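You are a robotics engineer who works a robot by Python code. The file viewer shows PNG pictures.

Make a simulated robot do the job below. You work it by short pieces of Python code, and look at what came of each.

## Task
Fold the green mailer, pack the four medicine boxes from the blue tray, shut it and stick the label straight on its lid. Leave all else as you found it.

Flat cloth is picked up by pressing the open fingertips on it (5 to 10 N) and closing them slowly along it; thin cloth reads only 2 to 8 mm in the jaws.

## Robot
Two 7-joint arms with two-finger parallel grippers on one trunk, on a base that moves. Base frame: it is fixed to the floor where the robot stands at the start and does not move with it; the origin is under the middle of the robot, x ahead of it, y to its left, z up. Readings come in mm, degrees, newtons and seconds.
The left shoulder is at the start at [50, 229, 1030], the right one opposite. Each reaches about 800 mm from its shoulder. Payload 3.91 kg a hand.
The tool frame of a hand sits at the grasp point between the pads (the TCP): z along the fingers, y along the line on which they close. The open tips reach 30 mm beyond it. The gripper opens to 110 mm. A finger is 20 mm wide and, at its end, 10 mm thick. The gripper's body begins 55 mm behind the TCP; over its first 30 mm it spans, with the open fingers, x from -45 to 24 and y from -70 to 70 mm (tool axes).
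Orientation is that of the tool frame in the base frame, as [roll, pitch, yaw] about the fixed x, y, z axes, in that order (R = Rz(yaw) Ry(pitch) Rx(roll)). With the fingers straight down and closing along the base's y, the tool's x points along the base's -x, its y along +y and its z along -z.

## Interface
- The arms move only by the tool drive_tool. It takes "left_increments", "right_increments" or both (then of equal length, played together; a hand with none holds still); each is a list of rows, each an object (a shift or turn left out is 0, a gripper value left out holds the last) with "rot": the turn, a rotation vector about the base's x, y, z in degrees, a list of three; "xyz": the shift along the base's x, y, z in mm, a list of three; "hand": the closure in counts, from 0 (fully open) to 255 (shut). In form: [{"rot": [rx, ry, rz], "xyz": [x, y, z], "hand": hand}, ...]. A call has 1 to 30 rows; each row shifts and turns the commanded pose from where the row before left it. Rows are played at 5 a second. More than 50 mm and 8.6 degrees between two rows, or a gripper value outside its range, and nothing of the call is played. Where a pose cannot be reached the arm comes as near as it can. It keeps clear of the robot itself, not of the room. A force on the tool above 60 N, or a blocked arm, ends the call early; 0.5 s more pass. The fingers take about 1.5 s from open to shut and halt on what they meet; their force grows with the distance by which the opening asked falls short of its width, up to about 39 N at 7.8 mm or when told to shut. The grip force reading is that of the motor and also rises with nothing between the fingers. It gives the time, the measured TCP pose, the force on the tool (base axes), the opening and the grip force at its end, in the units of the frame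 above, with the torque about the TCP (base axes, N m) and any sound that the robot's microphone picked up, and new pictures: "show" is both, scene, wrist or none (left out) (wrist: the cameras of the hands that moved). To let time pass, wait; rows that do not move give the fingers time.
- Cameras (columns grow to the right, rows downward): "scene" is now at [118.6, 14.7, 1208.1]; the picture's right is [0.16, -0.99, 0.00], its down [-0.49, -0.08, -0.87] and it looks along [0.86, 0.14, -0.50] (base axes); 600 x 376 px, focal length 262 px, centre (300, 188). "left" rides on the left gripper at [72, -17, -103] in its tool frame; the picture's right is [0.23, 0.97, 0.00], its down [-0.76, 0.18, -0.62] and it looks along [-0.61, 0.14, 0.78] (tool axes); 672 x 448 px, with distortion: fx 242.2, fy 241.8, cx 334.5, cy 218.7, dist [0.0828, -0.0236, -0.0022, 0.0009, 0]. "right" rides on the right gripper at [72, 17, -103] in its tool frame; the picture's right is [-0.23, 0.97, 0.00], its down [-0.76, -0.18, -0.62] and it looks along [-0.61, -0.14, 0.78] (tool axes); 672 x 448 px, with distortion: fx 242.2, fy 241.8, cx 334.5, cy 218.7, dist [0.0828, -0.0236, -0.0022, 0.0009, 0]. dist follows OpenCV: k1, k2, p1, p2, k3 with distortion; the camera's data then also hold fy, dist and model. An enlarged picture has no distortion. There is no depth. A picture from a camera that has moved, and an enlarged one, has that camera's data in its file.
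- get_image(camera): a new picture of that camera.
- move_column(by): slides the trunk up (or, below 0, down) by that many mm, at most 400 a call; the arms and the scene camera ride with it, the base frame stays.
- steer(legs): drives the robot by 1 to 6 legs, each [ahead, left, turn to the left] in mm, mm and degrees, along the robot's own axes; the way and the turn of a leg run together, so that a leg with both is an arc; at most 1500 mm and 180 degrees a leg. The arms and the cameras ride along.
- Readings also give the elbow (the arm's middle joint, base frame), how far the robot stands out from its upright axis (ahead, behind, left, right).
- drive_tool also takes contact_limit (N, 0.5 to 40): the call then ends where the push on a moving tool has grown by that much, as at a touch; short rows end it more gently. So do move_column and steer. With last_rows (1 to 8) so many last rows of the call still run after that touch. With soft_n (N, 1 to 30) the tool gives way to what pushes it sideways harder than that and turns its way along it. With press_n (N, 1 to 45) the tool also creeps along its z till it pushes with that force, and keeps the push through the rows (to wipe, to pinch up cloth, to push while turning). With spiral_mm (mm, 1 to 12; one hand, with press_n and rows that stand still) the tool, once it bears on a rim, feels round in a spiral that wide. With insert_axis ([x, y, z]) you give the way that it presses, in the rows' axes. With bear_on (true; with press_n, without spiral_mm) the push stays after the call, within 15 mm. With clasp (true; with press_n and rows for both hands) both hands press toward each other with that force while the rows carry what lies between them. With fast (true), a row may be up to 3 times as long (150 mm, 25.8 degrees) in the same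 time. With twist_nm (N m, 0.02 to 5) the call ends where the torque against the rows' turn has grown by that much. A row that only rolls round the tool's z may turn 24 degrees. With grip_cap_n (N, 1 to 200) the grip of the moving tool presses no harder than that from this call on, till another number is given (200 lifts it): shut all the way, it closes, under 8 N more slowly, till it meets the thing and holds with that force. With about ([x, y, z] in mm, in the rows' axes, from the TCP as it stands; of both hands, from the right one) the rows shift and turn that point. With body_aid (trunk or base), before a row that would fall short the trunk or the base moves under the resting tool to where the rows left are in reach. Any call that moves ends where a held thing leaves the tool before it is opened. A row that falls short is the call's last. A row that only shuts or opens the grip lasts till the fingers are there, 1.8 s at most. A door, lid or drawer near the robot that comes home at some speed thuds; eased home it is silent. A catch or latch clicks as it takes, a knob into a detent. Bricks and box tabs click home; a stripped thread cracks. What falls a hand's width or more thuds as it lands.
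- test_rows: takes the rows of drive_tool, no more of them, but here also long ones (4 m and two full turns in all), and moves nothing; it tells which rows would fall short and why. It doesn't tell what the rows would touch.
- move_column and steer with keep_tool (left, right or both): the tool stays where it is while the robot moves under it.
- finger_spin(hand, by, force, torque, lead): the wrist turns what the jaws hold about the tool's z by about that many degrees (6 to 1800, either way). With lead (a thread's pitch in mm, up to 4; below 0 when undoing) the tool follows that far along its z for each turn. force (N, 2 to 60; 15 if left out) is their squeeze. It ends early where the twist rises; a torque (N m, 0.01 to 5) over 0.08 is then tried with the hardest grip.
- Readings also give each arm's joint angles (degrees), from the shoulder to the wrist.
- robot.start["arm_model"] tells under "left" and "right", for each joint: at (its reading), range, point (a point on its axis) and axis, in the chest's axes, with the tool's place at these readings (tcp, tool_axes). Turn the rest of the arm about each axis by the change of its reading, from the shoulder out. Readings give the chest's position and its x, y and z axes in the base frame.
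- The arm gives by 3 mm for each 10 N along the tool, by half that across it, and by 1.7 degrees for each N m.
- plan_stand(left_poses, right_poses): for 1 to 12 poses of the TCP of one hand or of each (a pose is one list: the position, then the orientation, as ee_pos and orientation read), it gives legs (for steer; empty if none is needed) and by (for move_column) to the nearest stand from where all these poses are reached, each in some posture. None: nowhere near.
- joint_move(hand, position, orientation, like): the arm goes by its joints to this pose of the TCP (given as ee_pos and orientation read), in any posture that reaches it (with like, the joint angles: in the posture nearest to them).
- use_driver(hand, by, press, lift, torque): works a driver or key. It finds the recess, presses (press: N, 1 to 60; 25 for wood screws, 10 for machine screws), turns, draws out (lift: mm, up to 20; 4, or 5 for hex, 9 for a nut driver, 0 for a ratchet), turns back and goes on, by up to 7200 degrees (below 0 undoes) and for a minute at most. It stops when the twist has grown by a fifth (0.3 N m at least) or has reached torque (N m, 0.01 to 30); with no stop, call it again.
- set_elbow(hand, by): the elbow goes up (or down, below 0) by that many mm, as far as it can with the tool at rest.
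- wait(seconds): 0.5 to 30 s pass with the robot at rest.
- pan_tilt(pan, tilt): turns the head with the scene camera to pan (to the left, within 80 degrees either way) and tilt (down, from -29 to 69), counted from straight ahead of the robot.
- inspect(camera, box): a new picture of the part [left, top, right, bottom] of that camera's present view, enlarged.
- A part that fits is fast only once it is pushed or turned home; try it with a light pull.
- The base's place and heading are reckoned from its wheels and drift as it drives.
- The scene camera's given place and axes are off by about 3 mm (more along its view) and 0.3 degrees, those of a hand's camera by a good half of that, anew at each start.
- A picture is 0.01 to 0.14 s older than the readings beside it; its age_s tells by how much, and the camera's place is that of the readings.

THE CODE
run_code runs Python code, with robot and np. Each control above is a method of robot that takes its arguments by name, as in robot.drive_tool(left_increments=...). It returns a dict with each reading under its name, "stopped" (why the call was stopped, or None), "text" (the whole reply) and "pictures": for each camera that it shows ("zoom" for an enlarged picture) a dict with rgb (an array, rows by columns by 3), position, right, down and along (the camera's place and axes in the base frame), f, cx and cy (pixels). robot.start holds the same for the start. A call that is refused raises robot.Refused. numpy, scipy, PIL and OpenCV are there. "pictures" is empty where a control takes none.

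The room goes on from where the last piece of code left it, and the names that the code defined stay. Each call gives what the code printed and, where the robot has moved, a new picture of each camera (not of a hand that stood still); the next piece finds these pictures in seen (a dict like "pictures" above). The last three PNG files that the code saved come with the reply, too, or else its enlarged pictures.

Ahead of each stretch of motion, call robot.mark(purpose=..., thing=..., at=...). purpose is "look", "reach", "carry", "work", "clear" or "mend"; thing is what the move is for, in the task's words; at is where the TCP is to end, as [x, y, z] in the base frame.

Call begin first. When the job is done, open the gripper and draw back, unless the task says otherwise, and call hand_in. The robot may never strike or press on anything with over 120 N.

Request:
begin()

```text
The code runs in /workdir/runs/start0.
time_s: 0.0
left_ee_pos: [328.6, 124.4, 971.2]
left_orientation: [-180.0, 0.1, 180.0]
left_wrist_force: [-0.2, 0.7, -0.7]
left_ft_torque: [-0.03, -0.03, -0.02]
left_opening: 110.0
left_gripper_force: 0.1
left_joint angles: [90.8, 36.8, -63.2, 123.1, -73.7, 112.2, -90.3]
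left_elbow: [309.3, 397.8, 1041.9]
right_ee_pos: [532.0, -279.0, 939.2]
right_orientation: [-180.0, 0.0, 179.9]
right_wrist_force: [0.0, 0.1, 0.3]
right_ft_torque: [0.0, 0.01, 0.02]
right_opening: 110.3
right_gripper_force: 0.0
right_joint angles: [88.5, 43.1, -69.0, 79.5, -94.9, 109.5, -144.5]
right_elbow: [287.2, -426.3, 1029.0]
trunk travel left (down, up): [-250.0, 253.0]
robot x, y, heading: [-1.3, -1.1, -0.1]
stands out: [579.0, 295.0, 469.0, 497.0]
chest position: [0.1, 0.6, 1030.6]
chest axes: [[1.0, 0.0, 0.0], [0.0, 1.0, 0.0], [0.0, 0.0, 1.0]]
head pan, tilt: [9.3, 29.9]
at 0 s; pictures: scene, right, left
```

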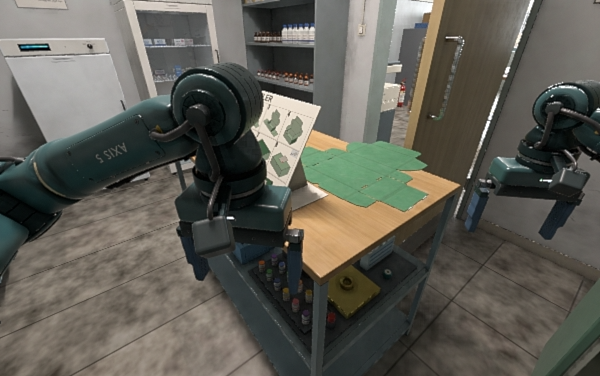

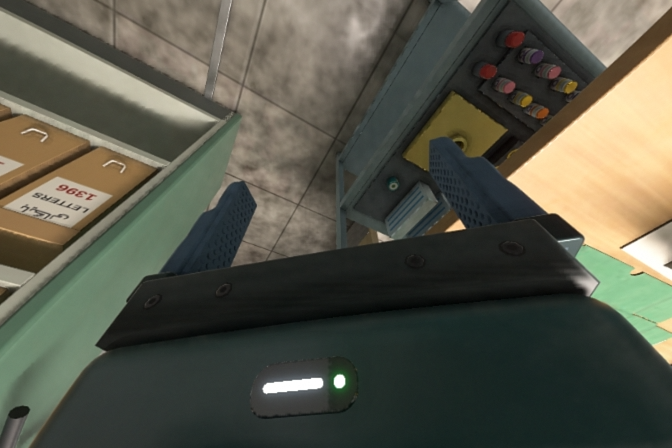

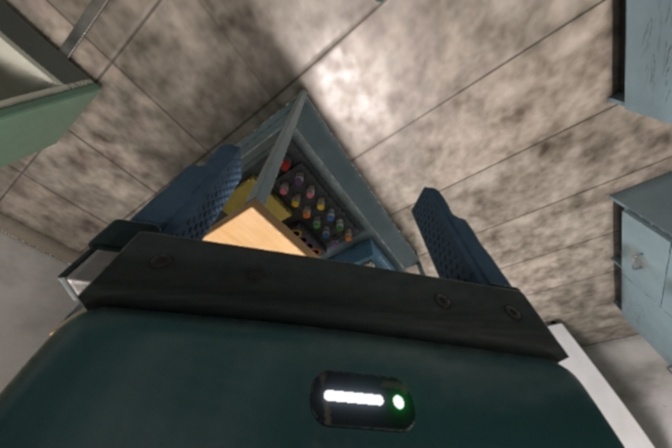

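```python
print(robot.start.keys())
print(robot.start["arm_model"])
p=robot.start['pictures']['scene']
print({k:v for k,v in p.items() if k!='rgb'})
r=robot.inspect(camera='scene',box=[240,80,480,240])
r=robot.inspect(camera='scene',box=[240,80,340,220])
```

```text
dict_keys(['stopped', 'text', 'time_s', 'left_ee_pos', 'left_orientation', 'left_wrist_force', 'left_ft_torque', 'left_opening', 'left_gripper_force', 'left_joint angles', 'left_elbow', 'right_ee_pos', 'right_orientation', 'right_wrist_force', 'right_ft_torque', 'right_opening', 'right_gripper_force', 'right_joint angles', 'right_elbow', 'trunk travel left (down, up)', 'robot x, y, heading', 'stands out', 'chest position', 'chest axes', 'head pan, tilt', 'pictures', 'arm_model'])
{'left': {'at': [90.82, 36.8, -63.16, 123.07, -73.68, 112.24, -90.32], 'range': [[-66.0, 170.0], [-23.0, 147.0], [-147.0, 147.0], [2.0, 144.0], [-164.0, 164.0], [-115.0, 115.0], [-172.0, 172.0]], 'point': [[50.0, 164.6, 0.0], [50.0, 229.0, 0.0], [124.5, 284.7, 1.1], [308.8, 400.4, 12.7], [328.5, 313.8, 54.3], [329.6, 125.0, 131.5], [329.6, 125.0, 76.5]], 'axis': [[0.0, -1.0, 0.0], [-0.0143, 0.0, 0.9999], [-0.8007, -0.599, -0.0115], [0.2832, -0.3615, -0.8883], [-0.0056, 0.9256, -0.3784], [1.0, 0.006, -0.0001], [0.0001, 0.0, 1.0]], 'slides': [False, False, False, False, False, False, False], 'tcp': [329.6, 125.0, -58.5], 'tool_axes': [[-1.0, -0.0004, 0.0001], [-0.0004, 1.0, 0.0], [-0.0001, 0.0, -1.0]]}, 'right': {'at': [88.49, 43.06, -68.96, 79.54, -94.92, 109.46, -144.5], 'range': [[-66.0, 170.0], [-23.0, 147.0], [-147.0, 147.0], [2.0, 144.0], [-164.0, 164.0], [-115.0, 115.0], [-172.0, 172.0]], 'point': [[50.0, -164.6, 0.0], [50.0, -229.0, 0.0], [117.9, -292.5, -1.8], [289.4, -427.0, 0.9], [375.1, -390.4, 31.2], [531.9, -278.9, 99.2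], [531.9, -278.9, 44.2]], 'axis': [[0.0, -1.0, 0.0], [-0.0263, 0.0, -0.9997], [0.7304, -0.6827, -0.0192], [-0.2205, -0.2624, 0.9394], [0.7683, 0.5467, 0.333], [-0.5798, 0.8148, 0.0002], [-0.0003, 0.0001, -1.0]], 'slides': [False, False, False, False, False, False, False], 'tcp': [531.8, -278.9, -90.8], 'tool_axes': [[-1.0, 0.001, 0.0003], [0.001, 1.0, 0.0001], [-0.0003, 0.0001, -1.0]]}}
{'position': array([ 118.6,   14.7, 1208.1]), 'right': array([ 0.1622, -0.9868,  0.    ]), 'down': array([-0.492 , -0.0808, -0.8669]), 'along': array([ 0.8554,  0.1406, -0.4986]), 'f': 262.5, 'cx': 300.0, 'cy': 188.0, 'age_s': 0.031}
at 0 s; pictures: 002_zoom.png, 003_zoom.png
```

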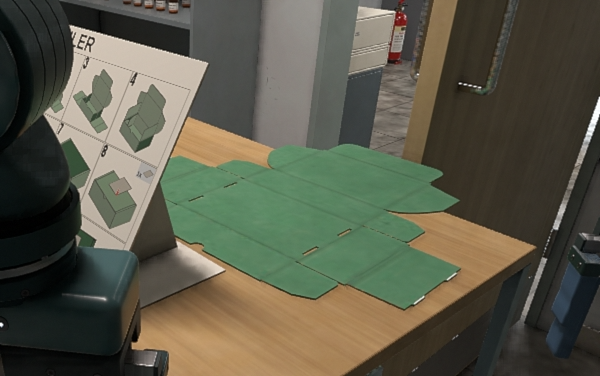

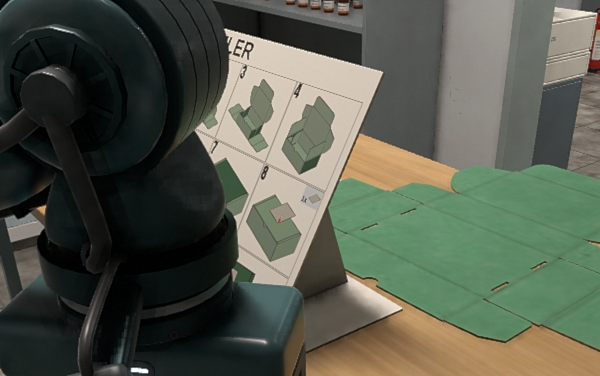

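```python
import cv2
from PIL import Image
from scipy.spatial.transform import Rotation as Rot
np.set_printoptions(precision=1,suppress=True,linewidth=150)
def ray(p,u,v):
    if 'dist' in p and p['dist'] is not None and np.any(p['dist']):
        K=np.array([[p['f'],0,p['cx']],[0,p.get('fy',p['f']),p['cy']],[0,0,1.]])
        x,y=cv2.undistortPoints(np.array([[[u,v]]],float),K,np.array(p['dist'],float))[0,0]
    else:
        x=(u-p['cx'])/p['f']; y=(v-p['cy'])/p.get('fy',p['f'])
    d=np.array(p['along'])+x*np.array(p['right'])+y*np.array(p['down'])
    return np.array(p['position'],float),d/np.linalg.norm(d)
def onz(p,u,v,z):
    o,d=ray(p,u,v); return o+d*(z-o[2])/d[2]
def tri(*obs):
    A=np.zeros((3,3));b=np.zeros(3);rs=[ray(*o) for o in obs]
    for o,d in rs:
        M=np.eye(3)-np.outer(d,d);A+=M;b+=M@o
    X=np.linalg.solve(A,b)
    return X,[round(float(np.linalg.norm(np.cross(X-o,d))),1) for o,d in rs]
def proj(p,X):
    X=np.atleast_2d(np.array(X,float))-np.array(p['position'])
    c=np.stack([X@np.array(p['right']),X@np.array(p['down']),X@np.array(p['along'])],1)
    K=np.array([[p['f'],0,p['cx']],[0,p.get('fy',p['f']),p['cy']],[0,0,1.]])
    dist=np.array(p['dist'],float) if p.get('dist') is not None else np.zeros(5)
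    return cv2.projectPoints(c,np.zeros(3),np.zeros(3),K,dist)[0][:,0]
S=robot.start['pictures']
print({k:v for k,v in S['left'].items() if k!='rgb'})
X,e=tri((S['scene'],320,281),(S['left'],256,203));print(X,e)
for uv in [(320,281),(462,186),(314,130),(176,163),(404,211),(428,195),(365,208),(428,165),(380,141)]:
    print(uv,onz(S['scene'],*uv,X[2]))
r=robot.inspect(camera='scene',box=[0,0,300,188])
r=robot.inspect(camera='scene',box=[300,0,600,188])
r=robot.inspect(camera='scene',box=[150,188,450,376])
```

```text
{'position': array([ 257.6,  109.4, 1076. ]), 'right': array([-0.2,  1. , -0. ]), 'down': array([0.8, 0.2, 0.6]), 'along': array([ 0.6,  0.1, -0.8]), 'f': 242.2, 'cx': 334.5, 'cy': 218.7, 'fy': 241.8, 'dist': array([ 0.1, -0. , -0. ,  0. ,  0. ]), 'model': 'radial', 'age_s': 0.03}
[509.   36.  751.7] [1.9, 1.9]
(320, 281) [511.4  35.5 751.7]
(462, 186) [1008.5 -419.3  751.7]
(314, 130) [1564.5  172.   751.7]
(176, 163) [1024.4  688.8  751.7]
(404, 211) [ 814.9 -189.8  751.7]
(428, 195) [ 924.6 -285.1  751.7]
(365, 208) [812.2 -74.1 751.7]
(428, 165) [1174.3 -345.5  751.7]
(380, 141) [1438.4 -178.9  751.7]
at 0 s; pictures: 004_zoom.png, 005_zoom.png, 006_zoom.png
```

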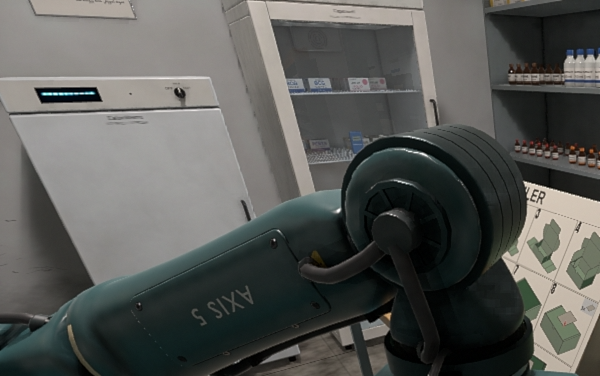

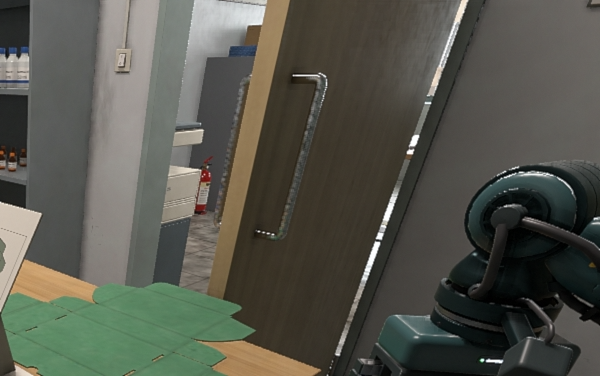

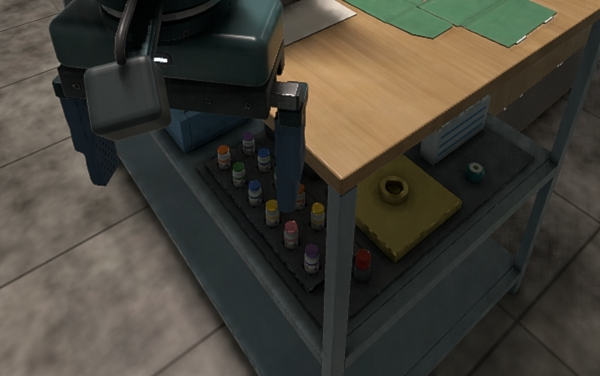

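```python
robot.mark(purpose="look",thing="floor in front of the table",at=[328.6,124.4,971.2])
r=robot.pan_tilt(pan=60,tilt=38)
P1=r['pictures']['scene']
print(r['text'])
```

```text
time_s: 1.6
left_ee_pos: [328.6, 124.4, 971.2]
left_orientation: [-180.0, 0.1, 180.0]
left_wrist_force: [0.2, 0.4, 0.1]
left_ft_torque: [-0.04, -0.02, 0.0]
left_opening: 110.0
left_gripper_force: 0.0
left_joint angles: [90.8, 36.8, -63.2, 123.1, -73.7, 112.2, -90.3]
left_elbow: [309.3, 397.8, 1041.9]
right_ee_pos: [532.0, -279.0, 939.1]
right_orientation: [-180.0, 0.0, 179.9]
right_wrist_force: [0.7, -0.7, -0.4]
right_ft_torque: [0.04, 0.03, -0.02]
right_opening: 110.3
right_gripper_force: 0.0
right_joint angles: [88.5, 43.1, -69.0, 79.5, -94.9, 109.5, -144.5]
right_elbow: [287.2, -426.3, 1029.0]
trunk travel left (down, up): [-250.0, 253.0]
robot x, y, heading: [-1.3, -1.1, -0.1]
stands out: [579.0, 295.0, 469.0, 497.0]
chest position: [0.1, 0.6, 1030.6]
chest axes: [[1.0, 0.0, 0.0], [0.0, 1.0, 0.0], [0.0, 0.0, 1.0]]
head pan, tilt: [60.0, 37.9]
at 2 s; pictures: scene
```

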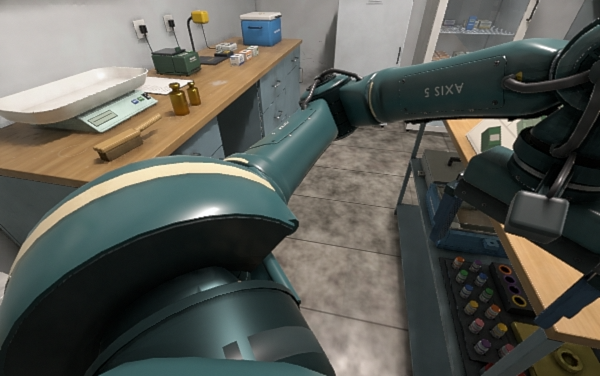

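```python
for uv in [(443,120),(470,170),(510,240),(560,338)]:
    print(uv,onz(P1,*uv,752))
for uv in [(395,212),(300,108),(406,130)]:
    print(uv,onz(P1,*uv,0))
for z in (750,800,850,900):
  print(z,[onz(P1,*uv,z) for uv in [(302,40),(150,162),(80,183)]])
r=robot.inspect(camera='scene',box=[380,80,560,200])
r=robot.inspect(camera='scene',box=[150,0,420,180])
```

```text
(443, 120) [1096.6  668.8  752. ]
(470, 170) [846.1 388.4 752. ]
(510, 240) [663.7 177.2 752. ]
(560, 338) [521.2  26.5 752. ]
(395, 212) [1257.   865.1    0. ]
(300, 108) [1634.2 2779.1    0. ]
(406, 130) [2279.9 1702.6    0. ]
750 [array([1583.6, 2651.5,  750. ]), array([ 14.4, 924.4, 750. ]), array([-169.5,  902.4,  750. ])]
800 [array([1414.1, 2362.5,  800. ]), array([ 21. , 829.1, 800. ]), array([-142.4,  809.6,  800. ])]
850 [array([1244.7, 2073.5,  850. ]), array([ 27.5, 733.8, 850. ]), array([-115.2,  716.8,  850. ])]
900 [array([1075.2, 1784.5,  900. ]), array([ 34. , 638.5, 900. ]), array([-88.1, 624. , 900. ])]
at 2 s; pictures: 009_zoom.png, 010_zoom.png
```

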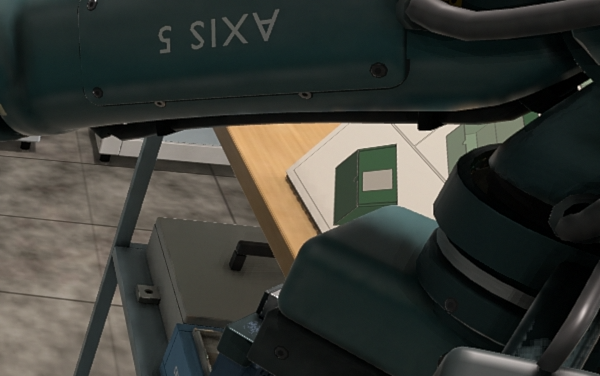

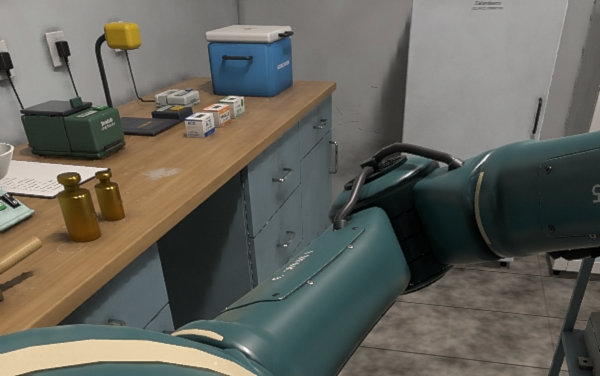

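```python
def rectify(p,O,ex,ey,xr,yr,s=1.0,z=None):
    # picture: columns along ex, rows downward along -ey
    xs=np.arange(xr[0],xr[1],1/s); ys=np.arange(yr[1],yr[0],-1/s)
    XX,YY=np.meshgrid(xs,ys)
    P=np.array(O,float)[None]+XX.reshape(-1,1)*np.array(ex)[None]+YY.reshape(-1,1)*np.array(ey)[None]
    Xc=P-np.array(p['position'])
    c=np.stack([Xc@np.array(p['right']),Xc@np.array(p['down']),Xc@np.array(p['along'])],1)
    ok=c[:,2]>1
    x=c[:,0]/np.maximum(c[:,2],1);y=c[:,1]/np.maximum(c[:,2],1)
    if p.get('dist') is not None:
        k1,k2,p1,p2,k3=p['dist'];r2=x*x+y*y;ok&=r2<3.2
        f=1+k1*r2+k2*r2*r2+k3*r2**3
        x,y=x*f+2*p1*x*y+p2*(r2+2*x*x),y*f+p1*(r2+2*y*y)+2*p2*x*y
    u=x*p['f']+p['cx'];v=y*p.get('fy',p['f'])+p['cy']
    u[~ok]=-10
    return cv2.remap(np.ascontiguousarray(p['rgb']),(u-0.5).reshape(XX.shape).astype(np.float32),(v-0.5).reshape(XX.shape).astype(np.float32),cv2.INTER_CUBIC)
def grid(im,xr,yr,s,step=100,col=(255,255,0)):
    im=im.copy()
    for x in np.arange(np.ceil(xr[0]/step)*step,xr[1],step):
        c=int(round((x-xr[0])*s));cv2.line(im,(c,0),(c,8),col,1);cv2.putText(im,str(int(x)),(c+2,18),0,0.35,col,1)
        for y in np.arange(np.ceil(yr[0]/step)*step,yr[1],step):
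            rr=int(round((yr[1]-y)*s));cv2.drawMarker(im,(c,rr),col,cv2.MARKER_CROSS,5,1)
    for y in np.arange(np.ceil(yr[0]/step)*step,yr[1],step):
        rr=int(round((yr[1]-y)*s));cv2.putText(im,str(int(y)),(2,rr-2),0,0.35,col,1)
    return im
a=np.radians(47.4);eu=np.array([np.cos(a),np.sin(a),0]);ev=np.array([np.sin(a),-np.cos(a),0])
O=np.array([510,36,752.])
xr=(-1250,100);yr=(-100,800)
im=rectify(S['scene'],O,-eu,ev,xr,yr,0.8)
Image.fromarray(grid(im,xr,yr,0.8)).save('rect.png')
```

```text
at 2 s; pictures: rect.png
```

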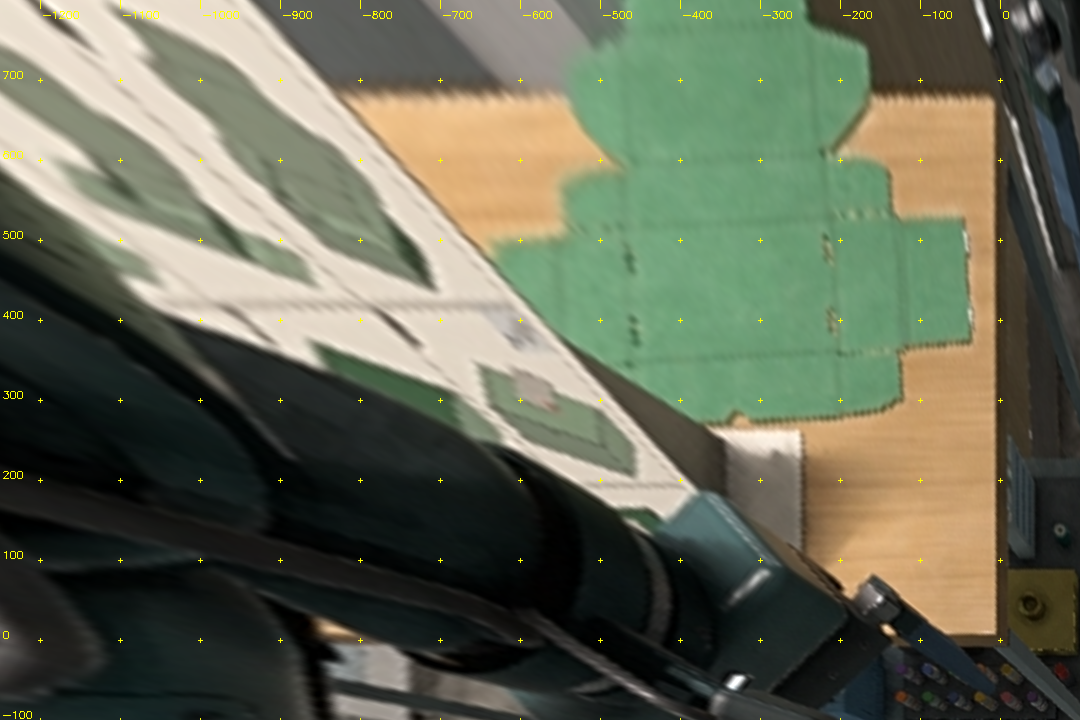

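```python
robot.mark(purpose="look",thing="mailer, tray and label on the table",at=[328.6,124.4,1221.2])
r=robot.move_column(by=240)
print(r['text'])
r=robot.pan_tilt(pan=0,tilt=36)
P2=r['pictures']['scene']
```

```text
time_s: 5.4
left_ee_pos: [329.1, 123.8, 1211.1]
left_orientation: [-180.0, 0.1, 180.0]
left_wrist_force: [-0.1, 0.2, -0.1]
left_ft_torque: [-0.02, -0.03, -0.02]
left_opening: 110.0
left_gripper_force: 0.1
left_joint angles: [90.7, 36.7, -62.9, 123.0, -73.7, 112.5, -90.3]
left_elbow: [311.4, 398.8, 1278.6]
right_ee_pos: [532.4, -279.1, 1178.6]
right_orientation: [-180.0, 0.0, 179.9]
right_wrist_force: [1.0, 0.1, 0.7]
right_ft_torque: [0.04, 0.02, 0.0]
right_opening: 110.3
right_gripper_force: 0.0
right_joint angles: [88.0, 42.9, -68.1, 79.6, -95.4, 109.9, -144.5]
right_elbow: [290.8, -427.2, 1265.7]
trunk travel left (down, up): [-490.0, 13.0]
robot x, y, heading: [-1.3, -1.1, -0.1]
stands out: [579.0, 295.0, 469.0, 497.0]
chest position: [1.0, -0.4, 1268.2]
chest axes: [[1.0, 0.0, 0.0], [0.0, 1.0, 0.0], [0.0, 0.0, 1.0]]
head pan, tilt: [60.0, 37.9]
at 7 s; pictures: scene, right, left
```

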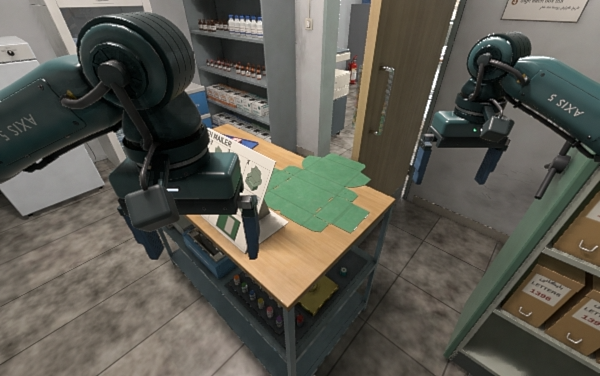

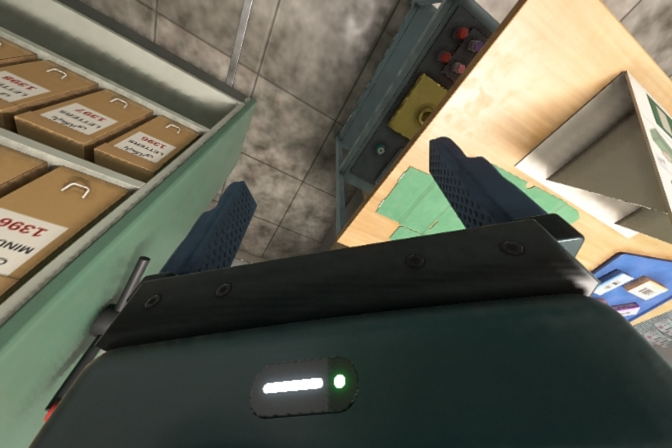

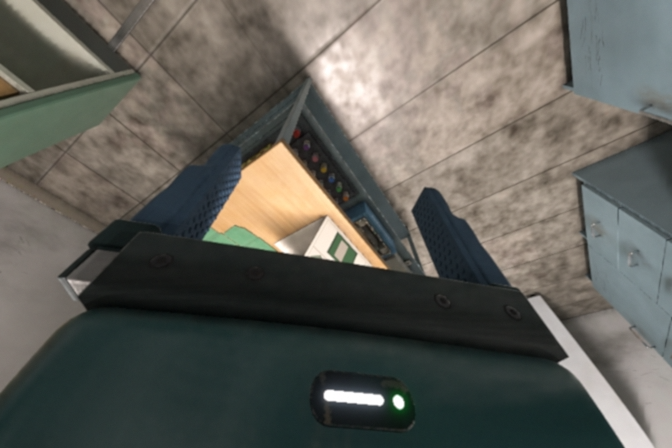

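```python
S2=dict(seen)
r=robot.inspect(camera='scene',box=[180,110,410,260]);Z1=r['pictures']['zoom']
r=robot.inspect(camera='right',box=[372,0,672,330]);Z2=r['pictures']['zoom']
xr=(-1250,100);yr=(-100,950)
im=rectify(Z1,O,-eu,ev,xr,yr,0.7)
Image.fromarray(grid(im,xr,yr,0.7)).save('rect.png')
Image.fromarray(Z1['rgb']).save('z1.png');Image.fromarray(Z2['rgb']).save('z2.png')
def tuv(X): X=np.array(X)-O; return np.array([X@eu,X@ev,X[2]+752])
for uv in [(447,360),(410,203),(500,240),(106,187),(22,213)]:
    print(uv,tuv(onz(P2,*uv,0)))
print(tuv([0,0,0]))
```

```text
(447, 360) [-454.9  622.9    0. ]
(410, 203) [ 195.6 1671.4    0. ]
(500, 240) [-471.7 1704.5    0. ]
(106, 187) [2392.7  -24.8    0. ]
(22, 213) [2493.6 -614.1    0. ]
[-371.7 -351.     0. ]
at 7 s; pictures: rect.png, z1.png, z2.png
```

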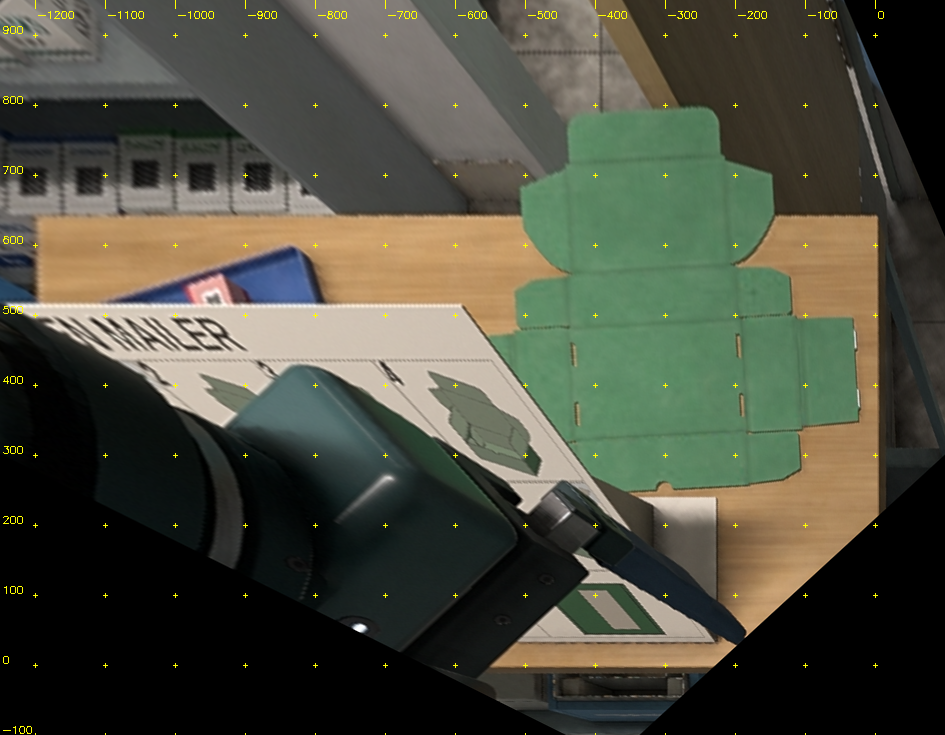

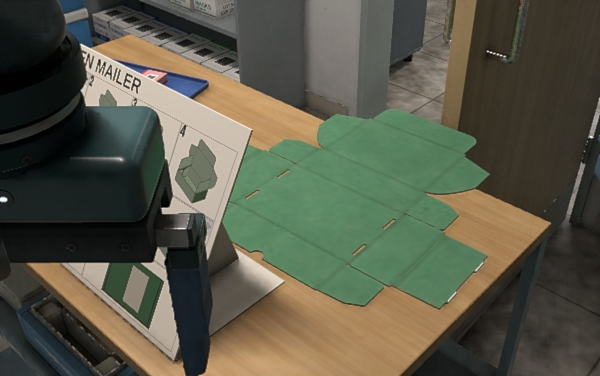

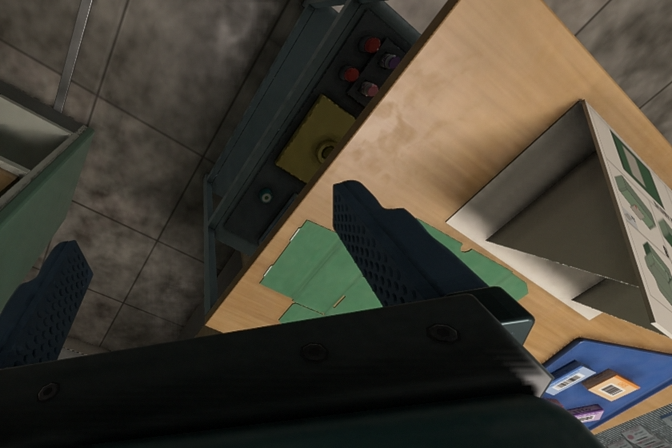

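```python
for a_,b_ in [((462,186),(396,199)),((320,281),(287,307)),((404,211),(351,233))]:
    X,e=tri((S['scene'],*a_),(P2,*b_));print(X,e,tuv(X))
O0=O.copy();O0[2]=0
xr=(-2800,1200);yr=(-1200,2200)
im=rectify(P2,O0,-eu,ev,xr,yr,0.25)
Image.fromarray(grid(im,xr,yr,0.25,step=400)).save('floor.png')
r=robot.inspect(camera='scene',box=[170,0,440,200])
Image.fromarray(r['pictures']['zoom']['rgb']).save('z1.png')
```

```text
[ 930.  -380.6  792. ] [0.3, 0.3] [-22.4 591.2 792. ]
[496.4  34.5 769.1] [0.2, 0.2] [-10.3  -9.  769.1]
[ 734.6 -168.2  803.8] [1.9, 1.9] [  1.7 303.6 803.8]
at 7 s; pictures: floor.png, z1.png
```

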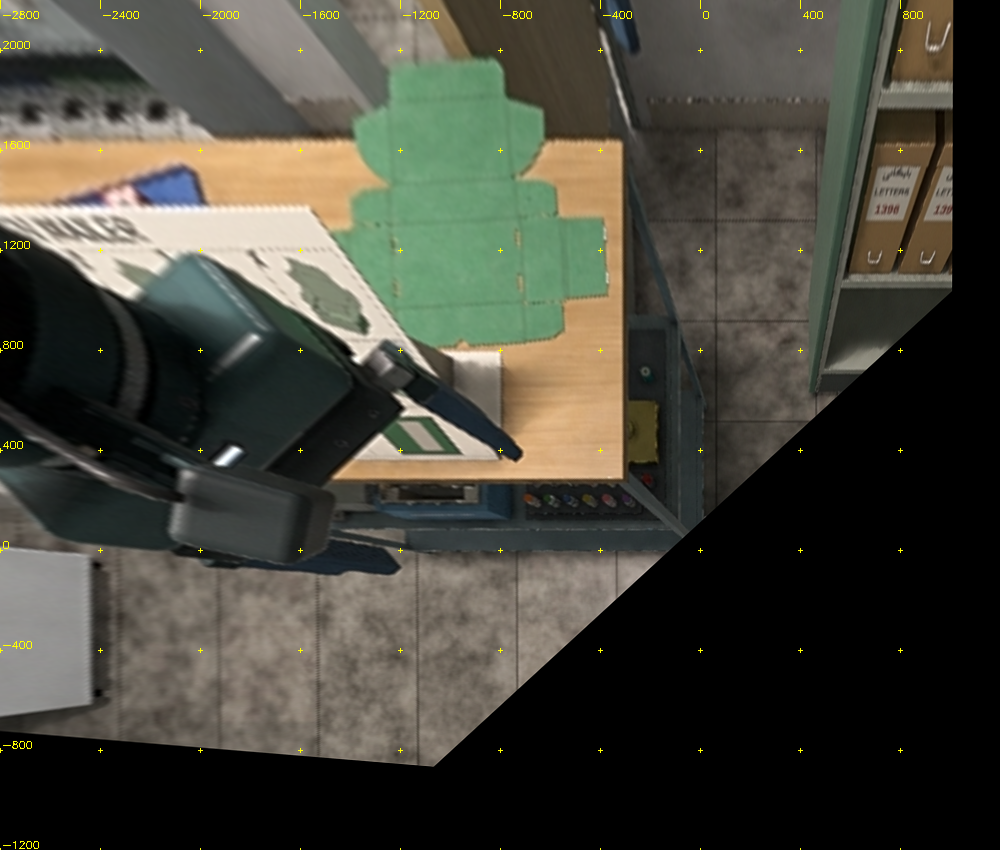

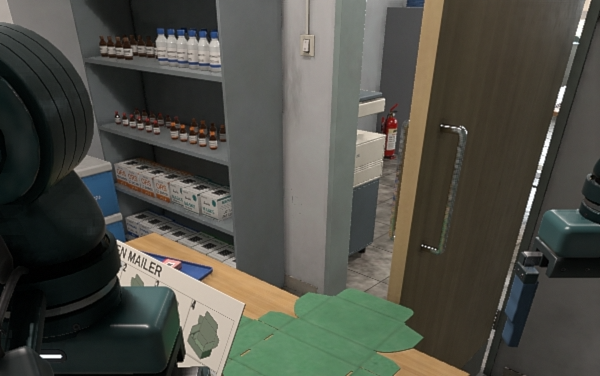

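```python
Zs=[]
for b in ([280,180,380,243],[290,148,390,211],[250,155,350,218]):
    r=robot.inspect(camera='scene',box=b);Zs.append(r['pictures']['zoom'])
```

```text
at 7 s; pictures: 017_zoom.png, 018_zoom.png, 019_zoom.png
```

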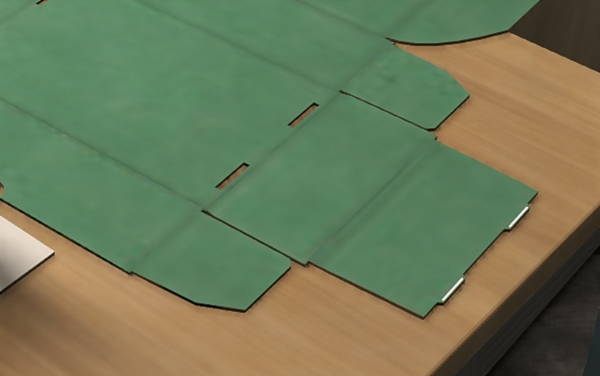

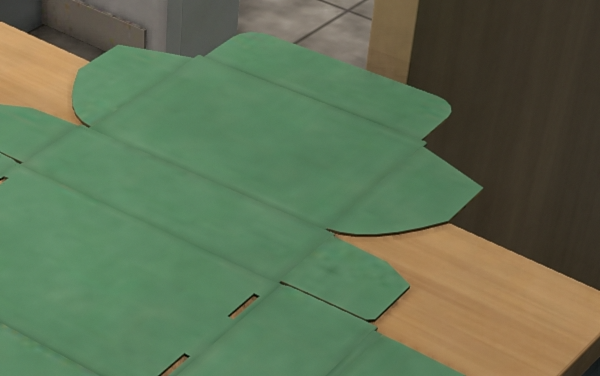

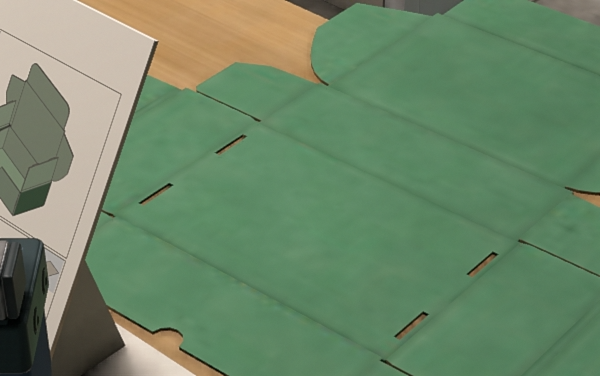

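```python
for nm,a_,b_ in [('handle top',(447,38),(382,68)),('handle bot',(428,117),(370,131)),('switch',(361,30),(308,25)),('card top',(321,107),(276,161)),('foot',(329,195),(288,221)),('shelf',(314,46),(263,38))]:
    X,e=tri((S['scene'],*a_),(P2,*b_));print(nm,X,e,tuv(X))
print(tuv(P2['position']))
L=S2['left']
for uv in [(571,87),(583,236),(590,262),(592,305)]:
    print(uv,tuv(onz(L,*uv,0)))
L=S['left']
for uv in [(612,97),(616,303)]:
    print(uv,tuv(onz(L,*uv,0)))
```

```text
handle top [1265.6 -330.7 1205. ] [3.4, 3.4] [ 241.5  804.4 1205. ]
handle bot [1302.3 -338.8  915.2] [0.1, 0.1] [260.4 836.9 915.2]
switch [2591.6  -67.7 1256.4] [1.0, 1.0] [1332.7 1602.5 1256.4]
card top [ 763.4   68.4 1062. ] [1.0, 1.0] [ 195.3  164.6 1062. ]
foot [803.2  40.1 793.1] [2.0, 2.0] [201.5 213.1 793.1]
shelf [2854.8  333.9 1136.3] [0.4, 0.4] [1806.4 1524.3 1136.3]
[-292.6 -265.1 1437.5]
(571, 87) [ 723.4 -989.9    0. ]
(583, 236) [1852.9 -982.5    0. ]
(590, 262) [ 2192.4 -1005.6     0. ]
(592, 305) [2869.4 -986.5    0. ]
(612, 97) [ 697.  -971.5    0. ]
(616, 303) [2370.9 -982.9    0. ]
at 7 s; pictures: none, as the robot has not moved
```

```python
state={}
def upd(r):
    for k,v in r.items():
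        if k not in('pictures','text'): state[k]=v
    return r
upd(r_:=robot.pan_tilt(pan=0,tilt=36)) if False else None
def Rm(rpy): return Rot.from_euler('xyz',rpy,degrees=True)
rows=[{"xyz":[0,36,0]} for _ in range(8)]
print(robot.test_rows(left_increments=rows)['text'])
robot.mark(purpose="look",thing="instruction card and table",at=[329,412,1211])
r=upd(robot.drive_tool(left_increments=rows,show='scene'))
print(r['text'])
P3=r['pictures']['scene']
Z3=robot.inspect(camera='scene',box=[160,110,320,270])['pictures']['zoom']
Z4=robot.inspect(camera='scene',box=[120,100,280,200])['pictures']['zoom']
```

```text
every row is in reach
time_s: 9.2
left_ee_pos: [331.1, 413.9, 1211.2]
left_orientation: [-179.9, 0.1, 180.0]
left_wrist_force: [0.3, 0.8, -0.9]
left_ft_torque: [0.0, 0.02, -0.01]
left_opening: 110.0
left_gripper_force: 0.1
left_joint angles: [94.2, 87.1, -68.6, 115.3, -78.1, 112.9, -149.3]
left_elbow: [83.5, 539.7, 1279.0]
right_ee_pos: [532.7, -279.5, 1179.0]
right_orientation: [-180.0, 0.0, 179.9]
right_wrist_force: [0.3, -0.2, 0.3]
right_ft_torque: [-0.02, 0.0, -0.01]
right_opening: 110.3
right_gripper_force: 0.1
right_joint angles: [88.0, 42.9, -68.2, 79.5, -95.4, 109.8, -144.6]
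right_elbow: [288.9, -427.9, 1270.1]
left joints allow a turn about the tool's z of: [20.0, -320.0]
trunk travel left (down, up): [-490.0, 13.0]
robot x, y, heading: [-1.3, -1.1, -0.1]
stands out: [580.0, 295.0, 598.0, 497.0]
chest position: [0.1, -0.2, 1270.6]
chest axes: [[1.0, 0.0, -0.0001], [0.0, 1.0, 0.0002], [0.0001, -0.0002, 1.0]]
head pan, tilt: [-0.1, 36.0]
at 9 s; pictures: scene, left, 022_zoom.png, 023_zoom.png
```

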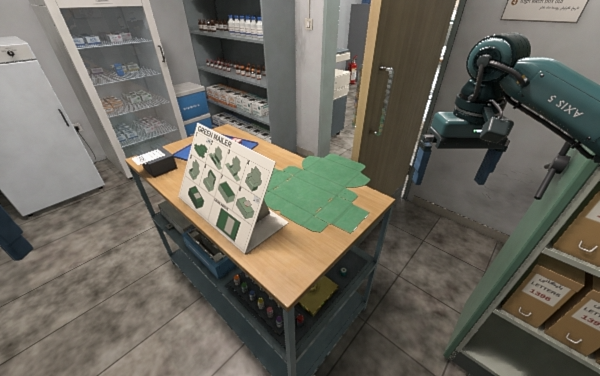

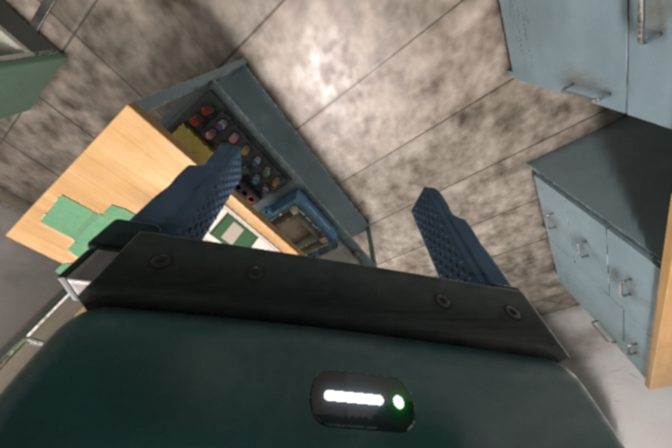

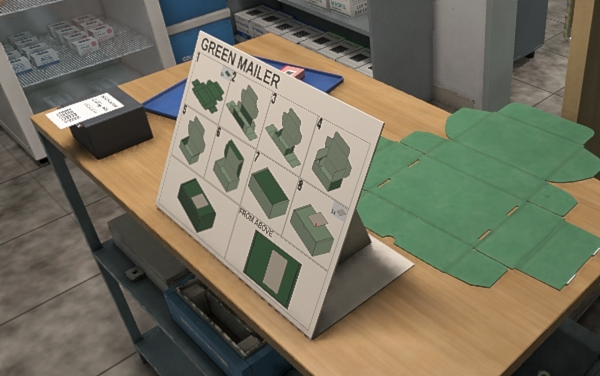

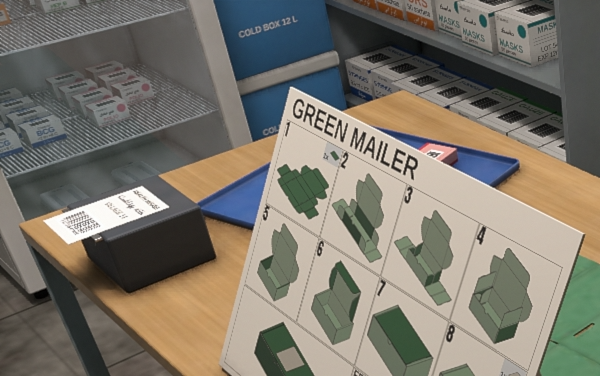

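```python
Zc=[robot.inspect(camera='scene',box=b)['pictures']['zoom'] for b in ([178,118,278,181],[178,150,278,213],[178,175,278,238],[178,196,278,259])]
# card corners in Z3
def to_scene(Z,u,v):
    o,d=ray(Z,u,v); return proj(P3,o+d*1000)[0]
c=[to_scene(Z3,*uv) for uv in [(199,31),(383,122),(312,339),(156,207)]]
print(c)
W,H=1300,1200
dst=np.float32([[0,0],[W,0],[W,H],[0,H]])
out=np.zeros((H,W,3),np.uint8)
for Z in Zc:
    src=[]
    for uv in [(199,31),(383,122),(312,339),(156,207)]:
        o,d=ray(Z3,*uv);src.append(proj(Z,o+d*1000)[0])
    Hm=cv2.getPerspectiveTransform(np.float32(src),dst)
    im=cv2.warpPerspective(np.ascontiguousarray(Z['rgb']),Hm,(W,H),flags=cv2.INTER_CUBIC)
    m=cv2.warpPerspective(np.ones(Z['rgb'].shape[:2],np.uint8),Hm,(W,H),flags=cv2.INTER_NEAREST)
    m=cv2.erode(m,np.ones((9,9),np.uint8))
    out[m>0]=im[m>0]
Image.fromarray(out).save('card.png')
```

```text
[array([197. , 123.2]), array([275.3, 161.9]), array([245.1, 254.3]), array([178.7, 198.1])]
at 9 s; pictures: card.png
```

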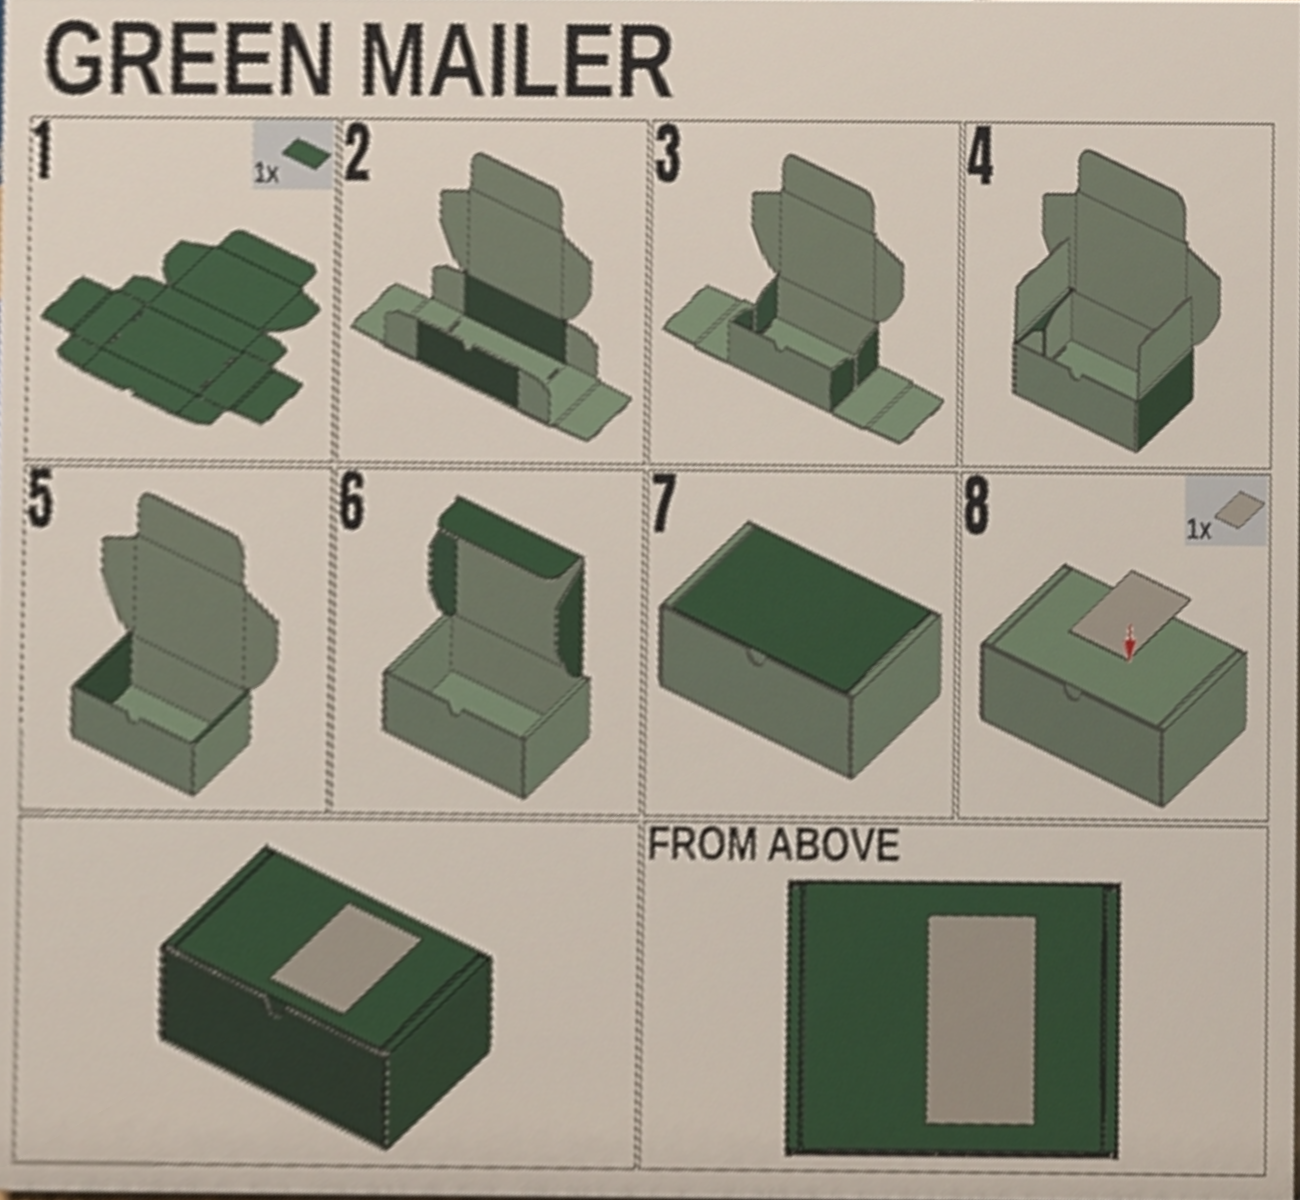

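```python
Z5=robot.inspect(camera='scene',box=[110,110,410,310])['pictures']['zoom']
L3=seen['left']
for nm,obs in [('c0',[(P3,287,307),(L3,130,105),(S2['left'],282,141)]),('c1',[(P3,396,199),(L3,6,236)]),('blank',[(P3,351,233),(L3,60,196)])]:
    X,e=tri(*obs);print(nm,X,e,tuv(X))
O[2]=790
def tuv(X): X=np.array(X,float); d=X-O; return np.array([d@eu,d@ev,X[2]])
xr=(-1200,100);yr=(-100,850)
im=rectify(Z5,O,-eu,ev,xr,yr,0.9)
Image.fromarray(grid(im,xr,yr,0.9)).save('rect.png')
```

```text
c0 [483.5  37.8 785.3] [6.1, 1.2, 6.0] [-16.6 -20.7 785.3]
c1 [ 943.5 -387.2  781.5] [0.9, 0.9] [-18.1 605.5 781.5]
blank [ 745.5 -173.5  793.7] [0.3, 0.3] [  5.2 315.2 793.7]
at 9 s; pictures: rect.png
```

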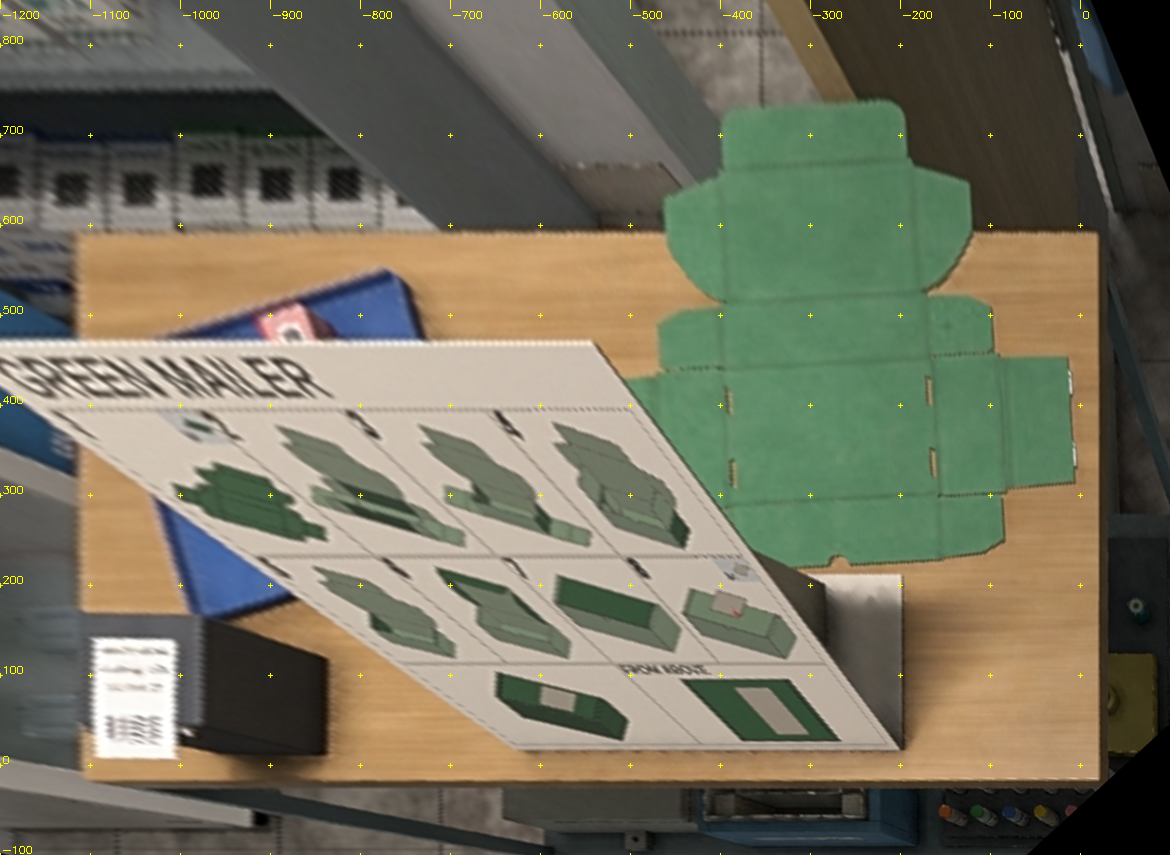

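```python
import time
robot.mark(purpose="look",thing="floor at the table's short end",at=[331,414,1211])
r=upd(robot.pan_tilt(pan=0,tilt=62))
P4=r['pictures']['scene']
print(P4['position'])
```

```text
[  93.7   -0.  1403.9]
at 11 s; pictures: scene
```

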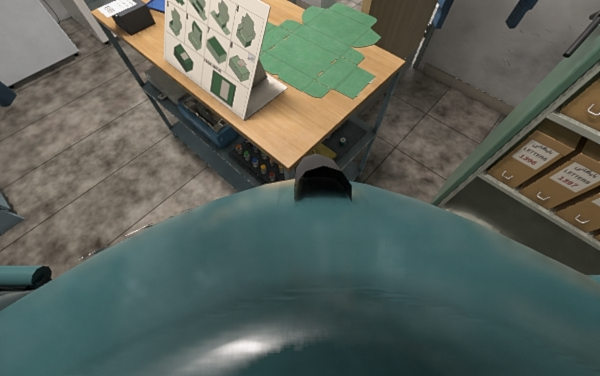

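```python
L=S['left']
for u in (0,100,200,300,380,450,550,671):
    print(u,onz(L,u,0,0),onz(L,u,0,250))
Image.fromarray(L['rgb'][:120,250:500]).resize((1000,480),Image.BICUBIC).save('a.png')
for nm,obs in [('c0',[(P3,287.5,306.5),(L3,130,104),(P4,288,167)]),('c1',[(P3,396,199),(L3,6,236),(P4,406,60)])]:
    X,e=tri(*obs);print(nm,X,e,tuv(X))
for uv in [(432,208)]:
    print(tuv(onz(P4,*uv,0)))
```

```text
0 [ 471.  -942.2    0. ] [ 421.4 -697.8  250. ]
100 [ 400.4 -624.7    0. ] [ 367.2 -454.2  250. ]
200 [ 322.4 -319.     0. ] [ 307.3 -219.4  250. ]
300 [245.   -9.6   0. ] [247.9  18.1 250. ]
380 [187.3 240.2   0. ] [203.6 209.8 250. ]
450 [140.4 457.8   0. ] [167.6 376.8 250. ]
550 [ 76.3 764.6   0. ] [118.5 612.4 250. ]
671 [ -12.9 1140.1    0. ] [ 50.  900.7 250. ]
c0 [487.4  33.2 783.1] [3.0, 5.7, 2.8] [-17.4 -14.7 783.1]
c1 [ 940.7 -383.5  785.3] [2.0, 2.2, 3.1] [-17.2 601.  785.3]
[-458.6  690.8    0. ]
at 11 s; pictures: a.png
```

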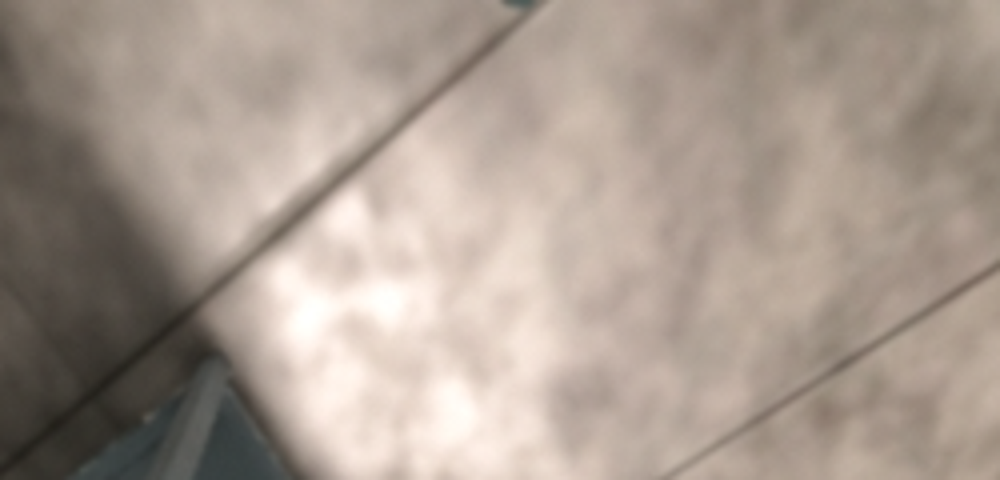

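```python
def leg_to(xy,hd):
    x,y,h=state['robot x, y, heading']
    d=np.array(xy[:2])-[x,y];c,s=np.cos(np.radians(h)),np.sin(np.radians(h))
    b=np.array([c*d[0]+s*d[1],-s*d[0]+c*d[1]]);th=np.radians(hd-h)
    if abs(th)>1e-3:
        V=np.array([[np.sin(th),-(1-np.cos(th))],[1-np.cos(th),np.sin(th)]])/th
        b=np.linalg.solve(V,b)
    return [float(b[0]),float(b[1]),float(hd-h)]
tgt=O-370*eu+320*ev
lg=leg_to(tgt,47.4);print(tgt,lg)
robot.mark(purpose="reach",thing="green mailer",at=[float(v) for v in (tgt+532*eu+279*ev)[:2]]+[1179])
r=upd(robot.steer(legs=[lg]));print(r['text'])
```

```text
[ 495.1 -453.   790. ] [281.4445845720343, -630.9532668520897, 47.5]
time_s: 20.4
left_ee_pos: [401.4, 77.7, 1212.0]
left_orientation: [-180.0, 0.0, -134.4]
left_wrist_force: [0.2, 0.7, 1.0]
left_ft_torque: [-0.04, -0.02, -0.02]
left_opening: 110.0
left_gripper_force: 0.1
left_joint angles: [94.3, 87.1, -68.6, 115.4, -78.1, 113.0, -149.2]
left_elbow: [140.1, -10.9, 1277.9]
right_ee_pos: [1037.9, -262.1, 1178.4]
right_orientation: [-180.0, 0.0, -134.5]
right_wrist_force: [0.4, 1.5, 0.0]
right_ft_torque: [-0.02, 0.02, -0.01]
right_opening: 110.3
right_gripper_force: 0.1
right_joint angles: [88.0, 42.9, -68.2, 79.5, -95.4, 109.8, -144.6]
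right_elbow: [973.8, -541.2, 1267.8]
trunk travel left (down, up): [-490.0, 13.0]
robot x, y, heading: [467.1, -447.4, 45.6]
stands out: [579.0, 295.0, 598.0, 497.0]
chest position: [465.8, -448.2, 1270.1]
chest axes: [[0.6998, 0.7143, 0.0], [-0.7143, 0.6998, 0.0], [0.0, 0.0, 1.0]]
head pan, tilt: [-0.1, 62.0]
stops so far: 1
stopped in leg 1: the robot was blocked (the scanner: something stands in the base's way); the commanded pose is now the measured one
at 20 s; pictures: scene, right, left
```

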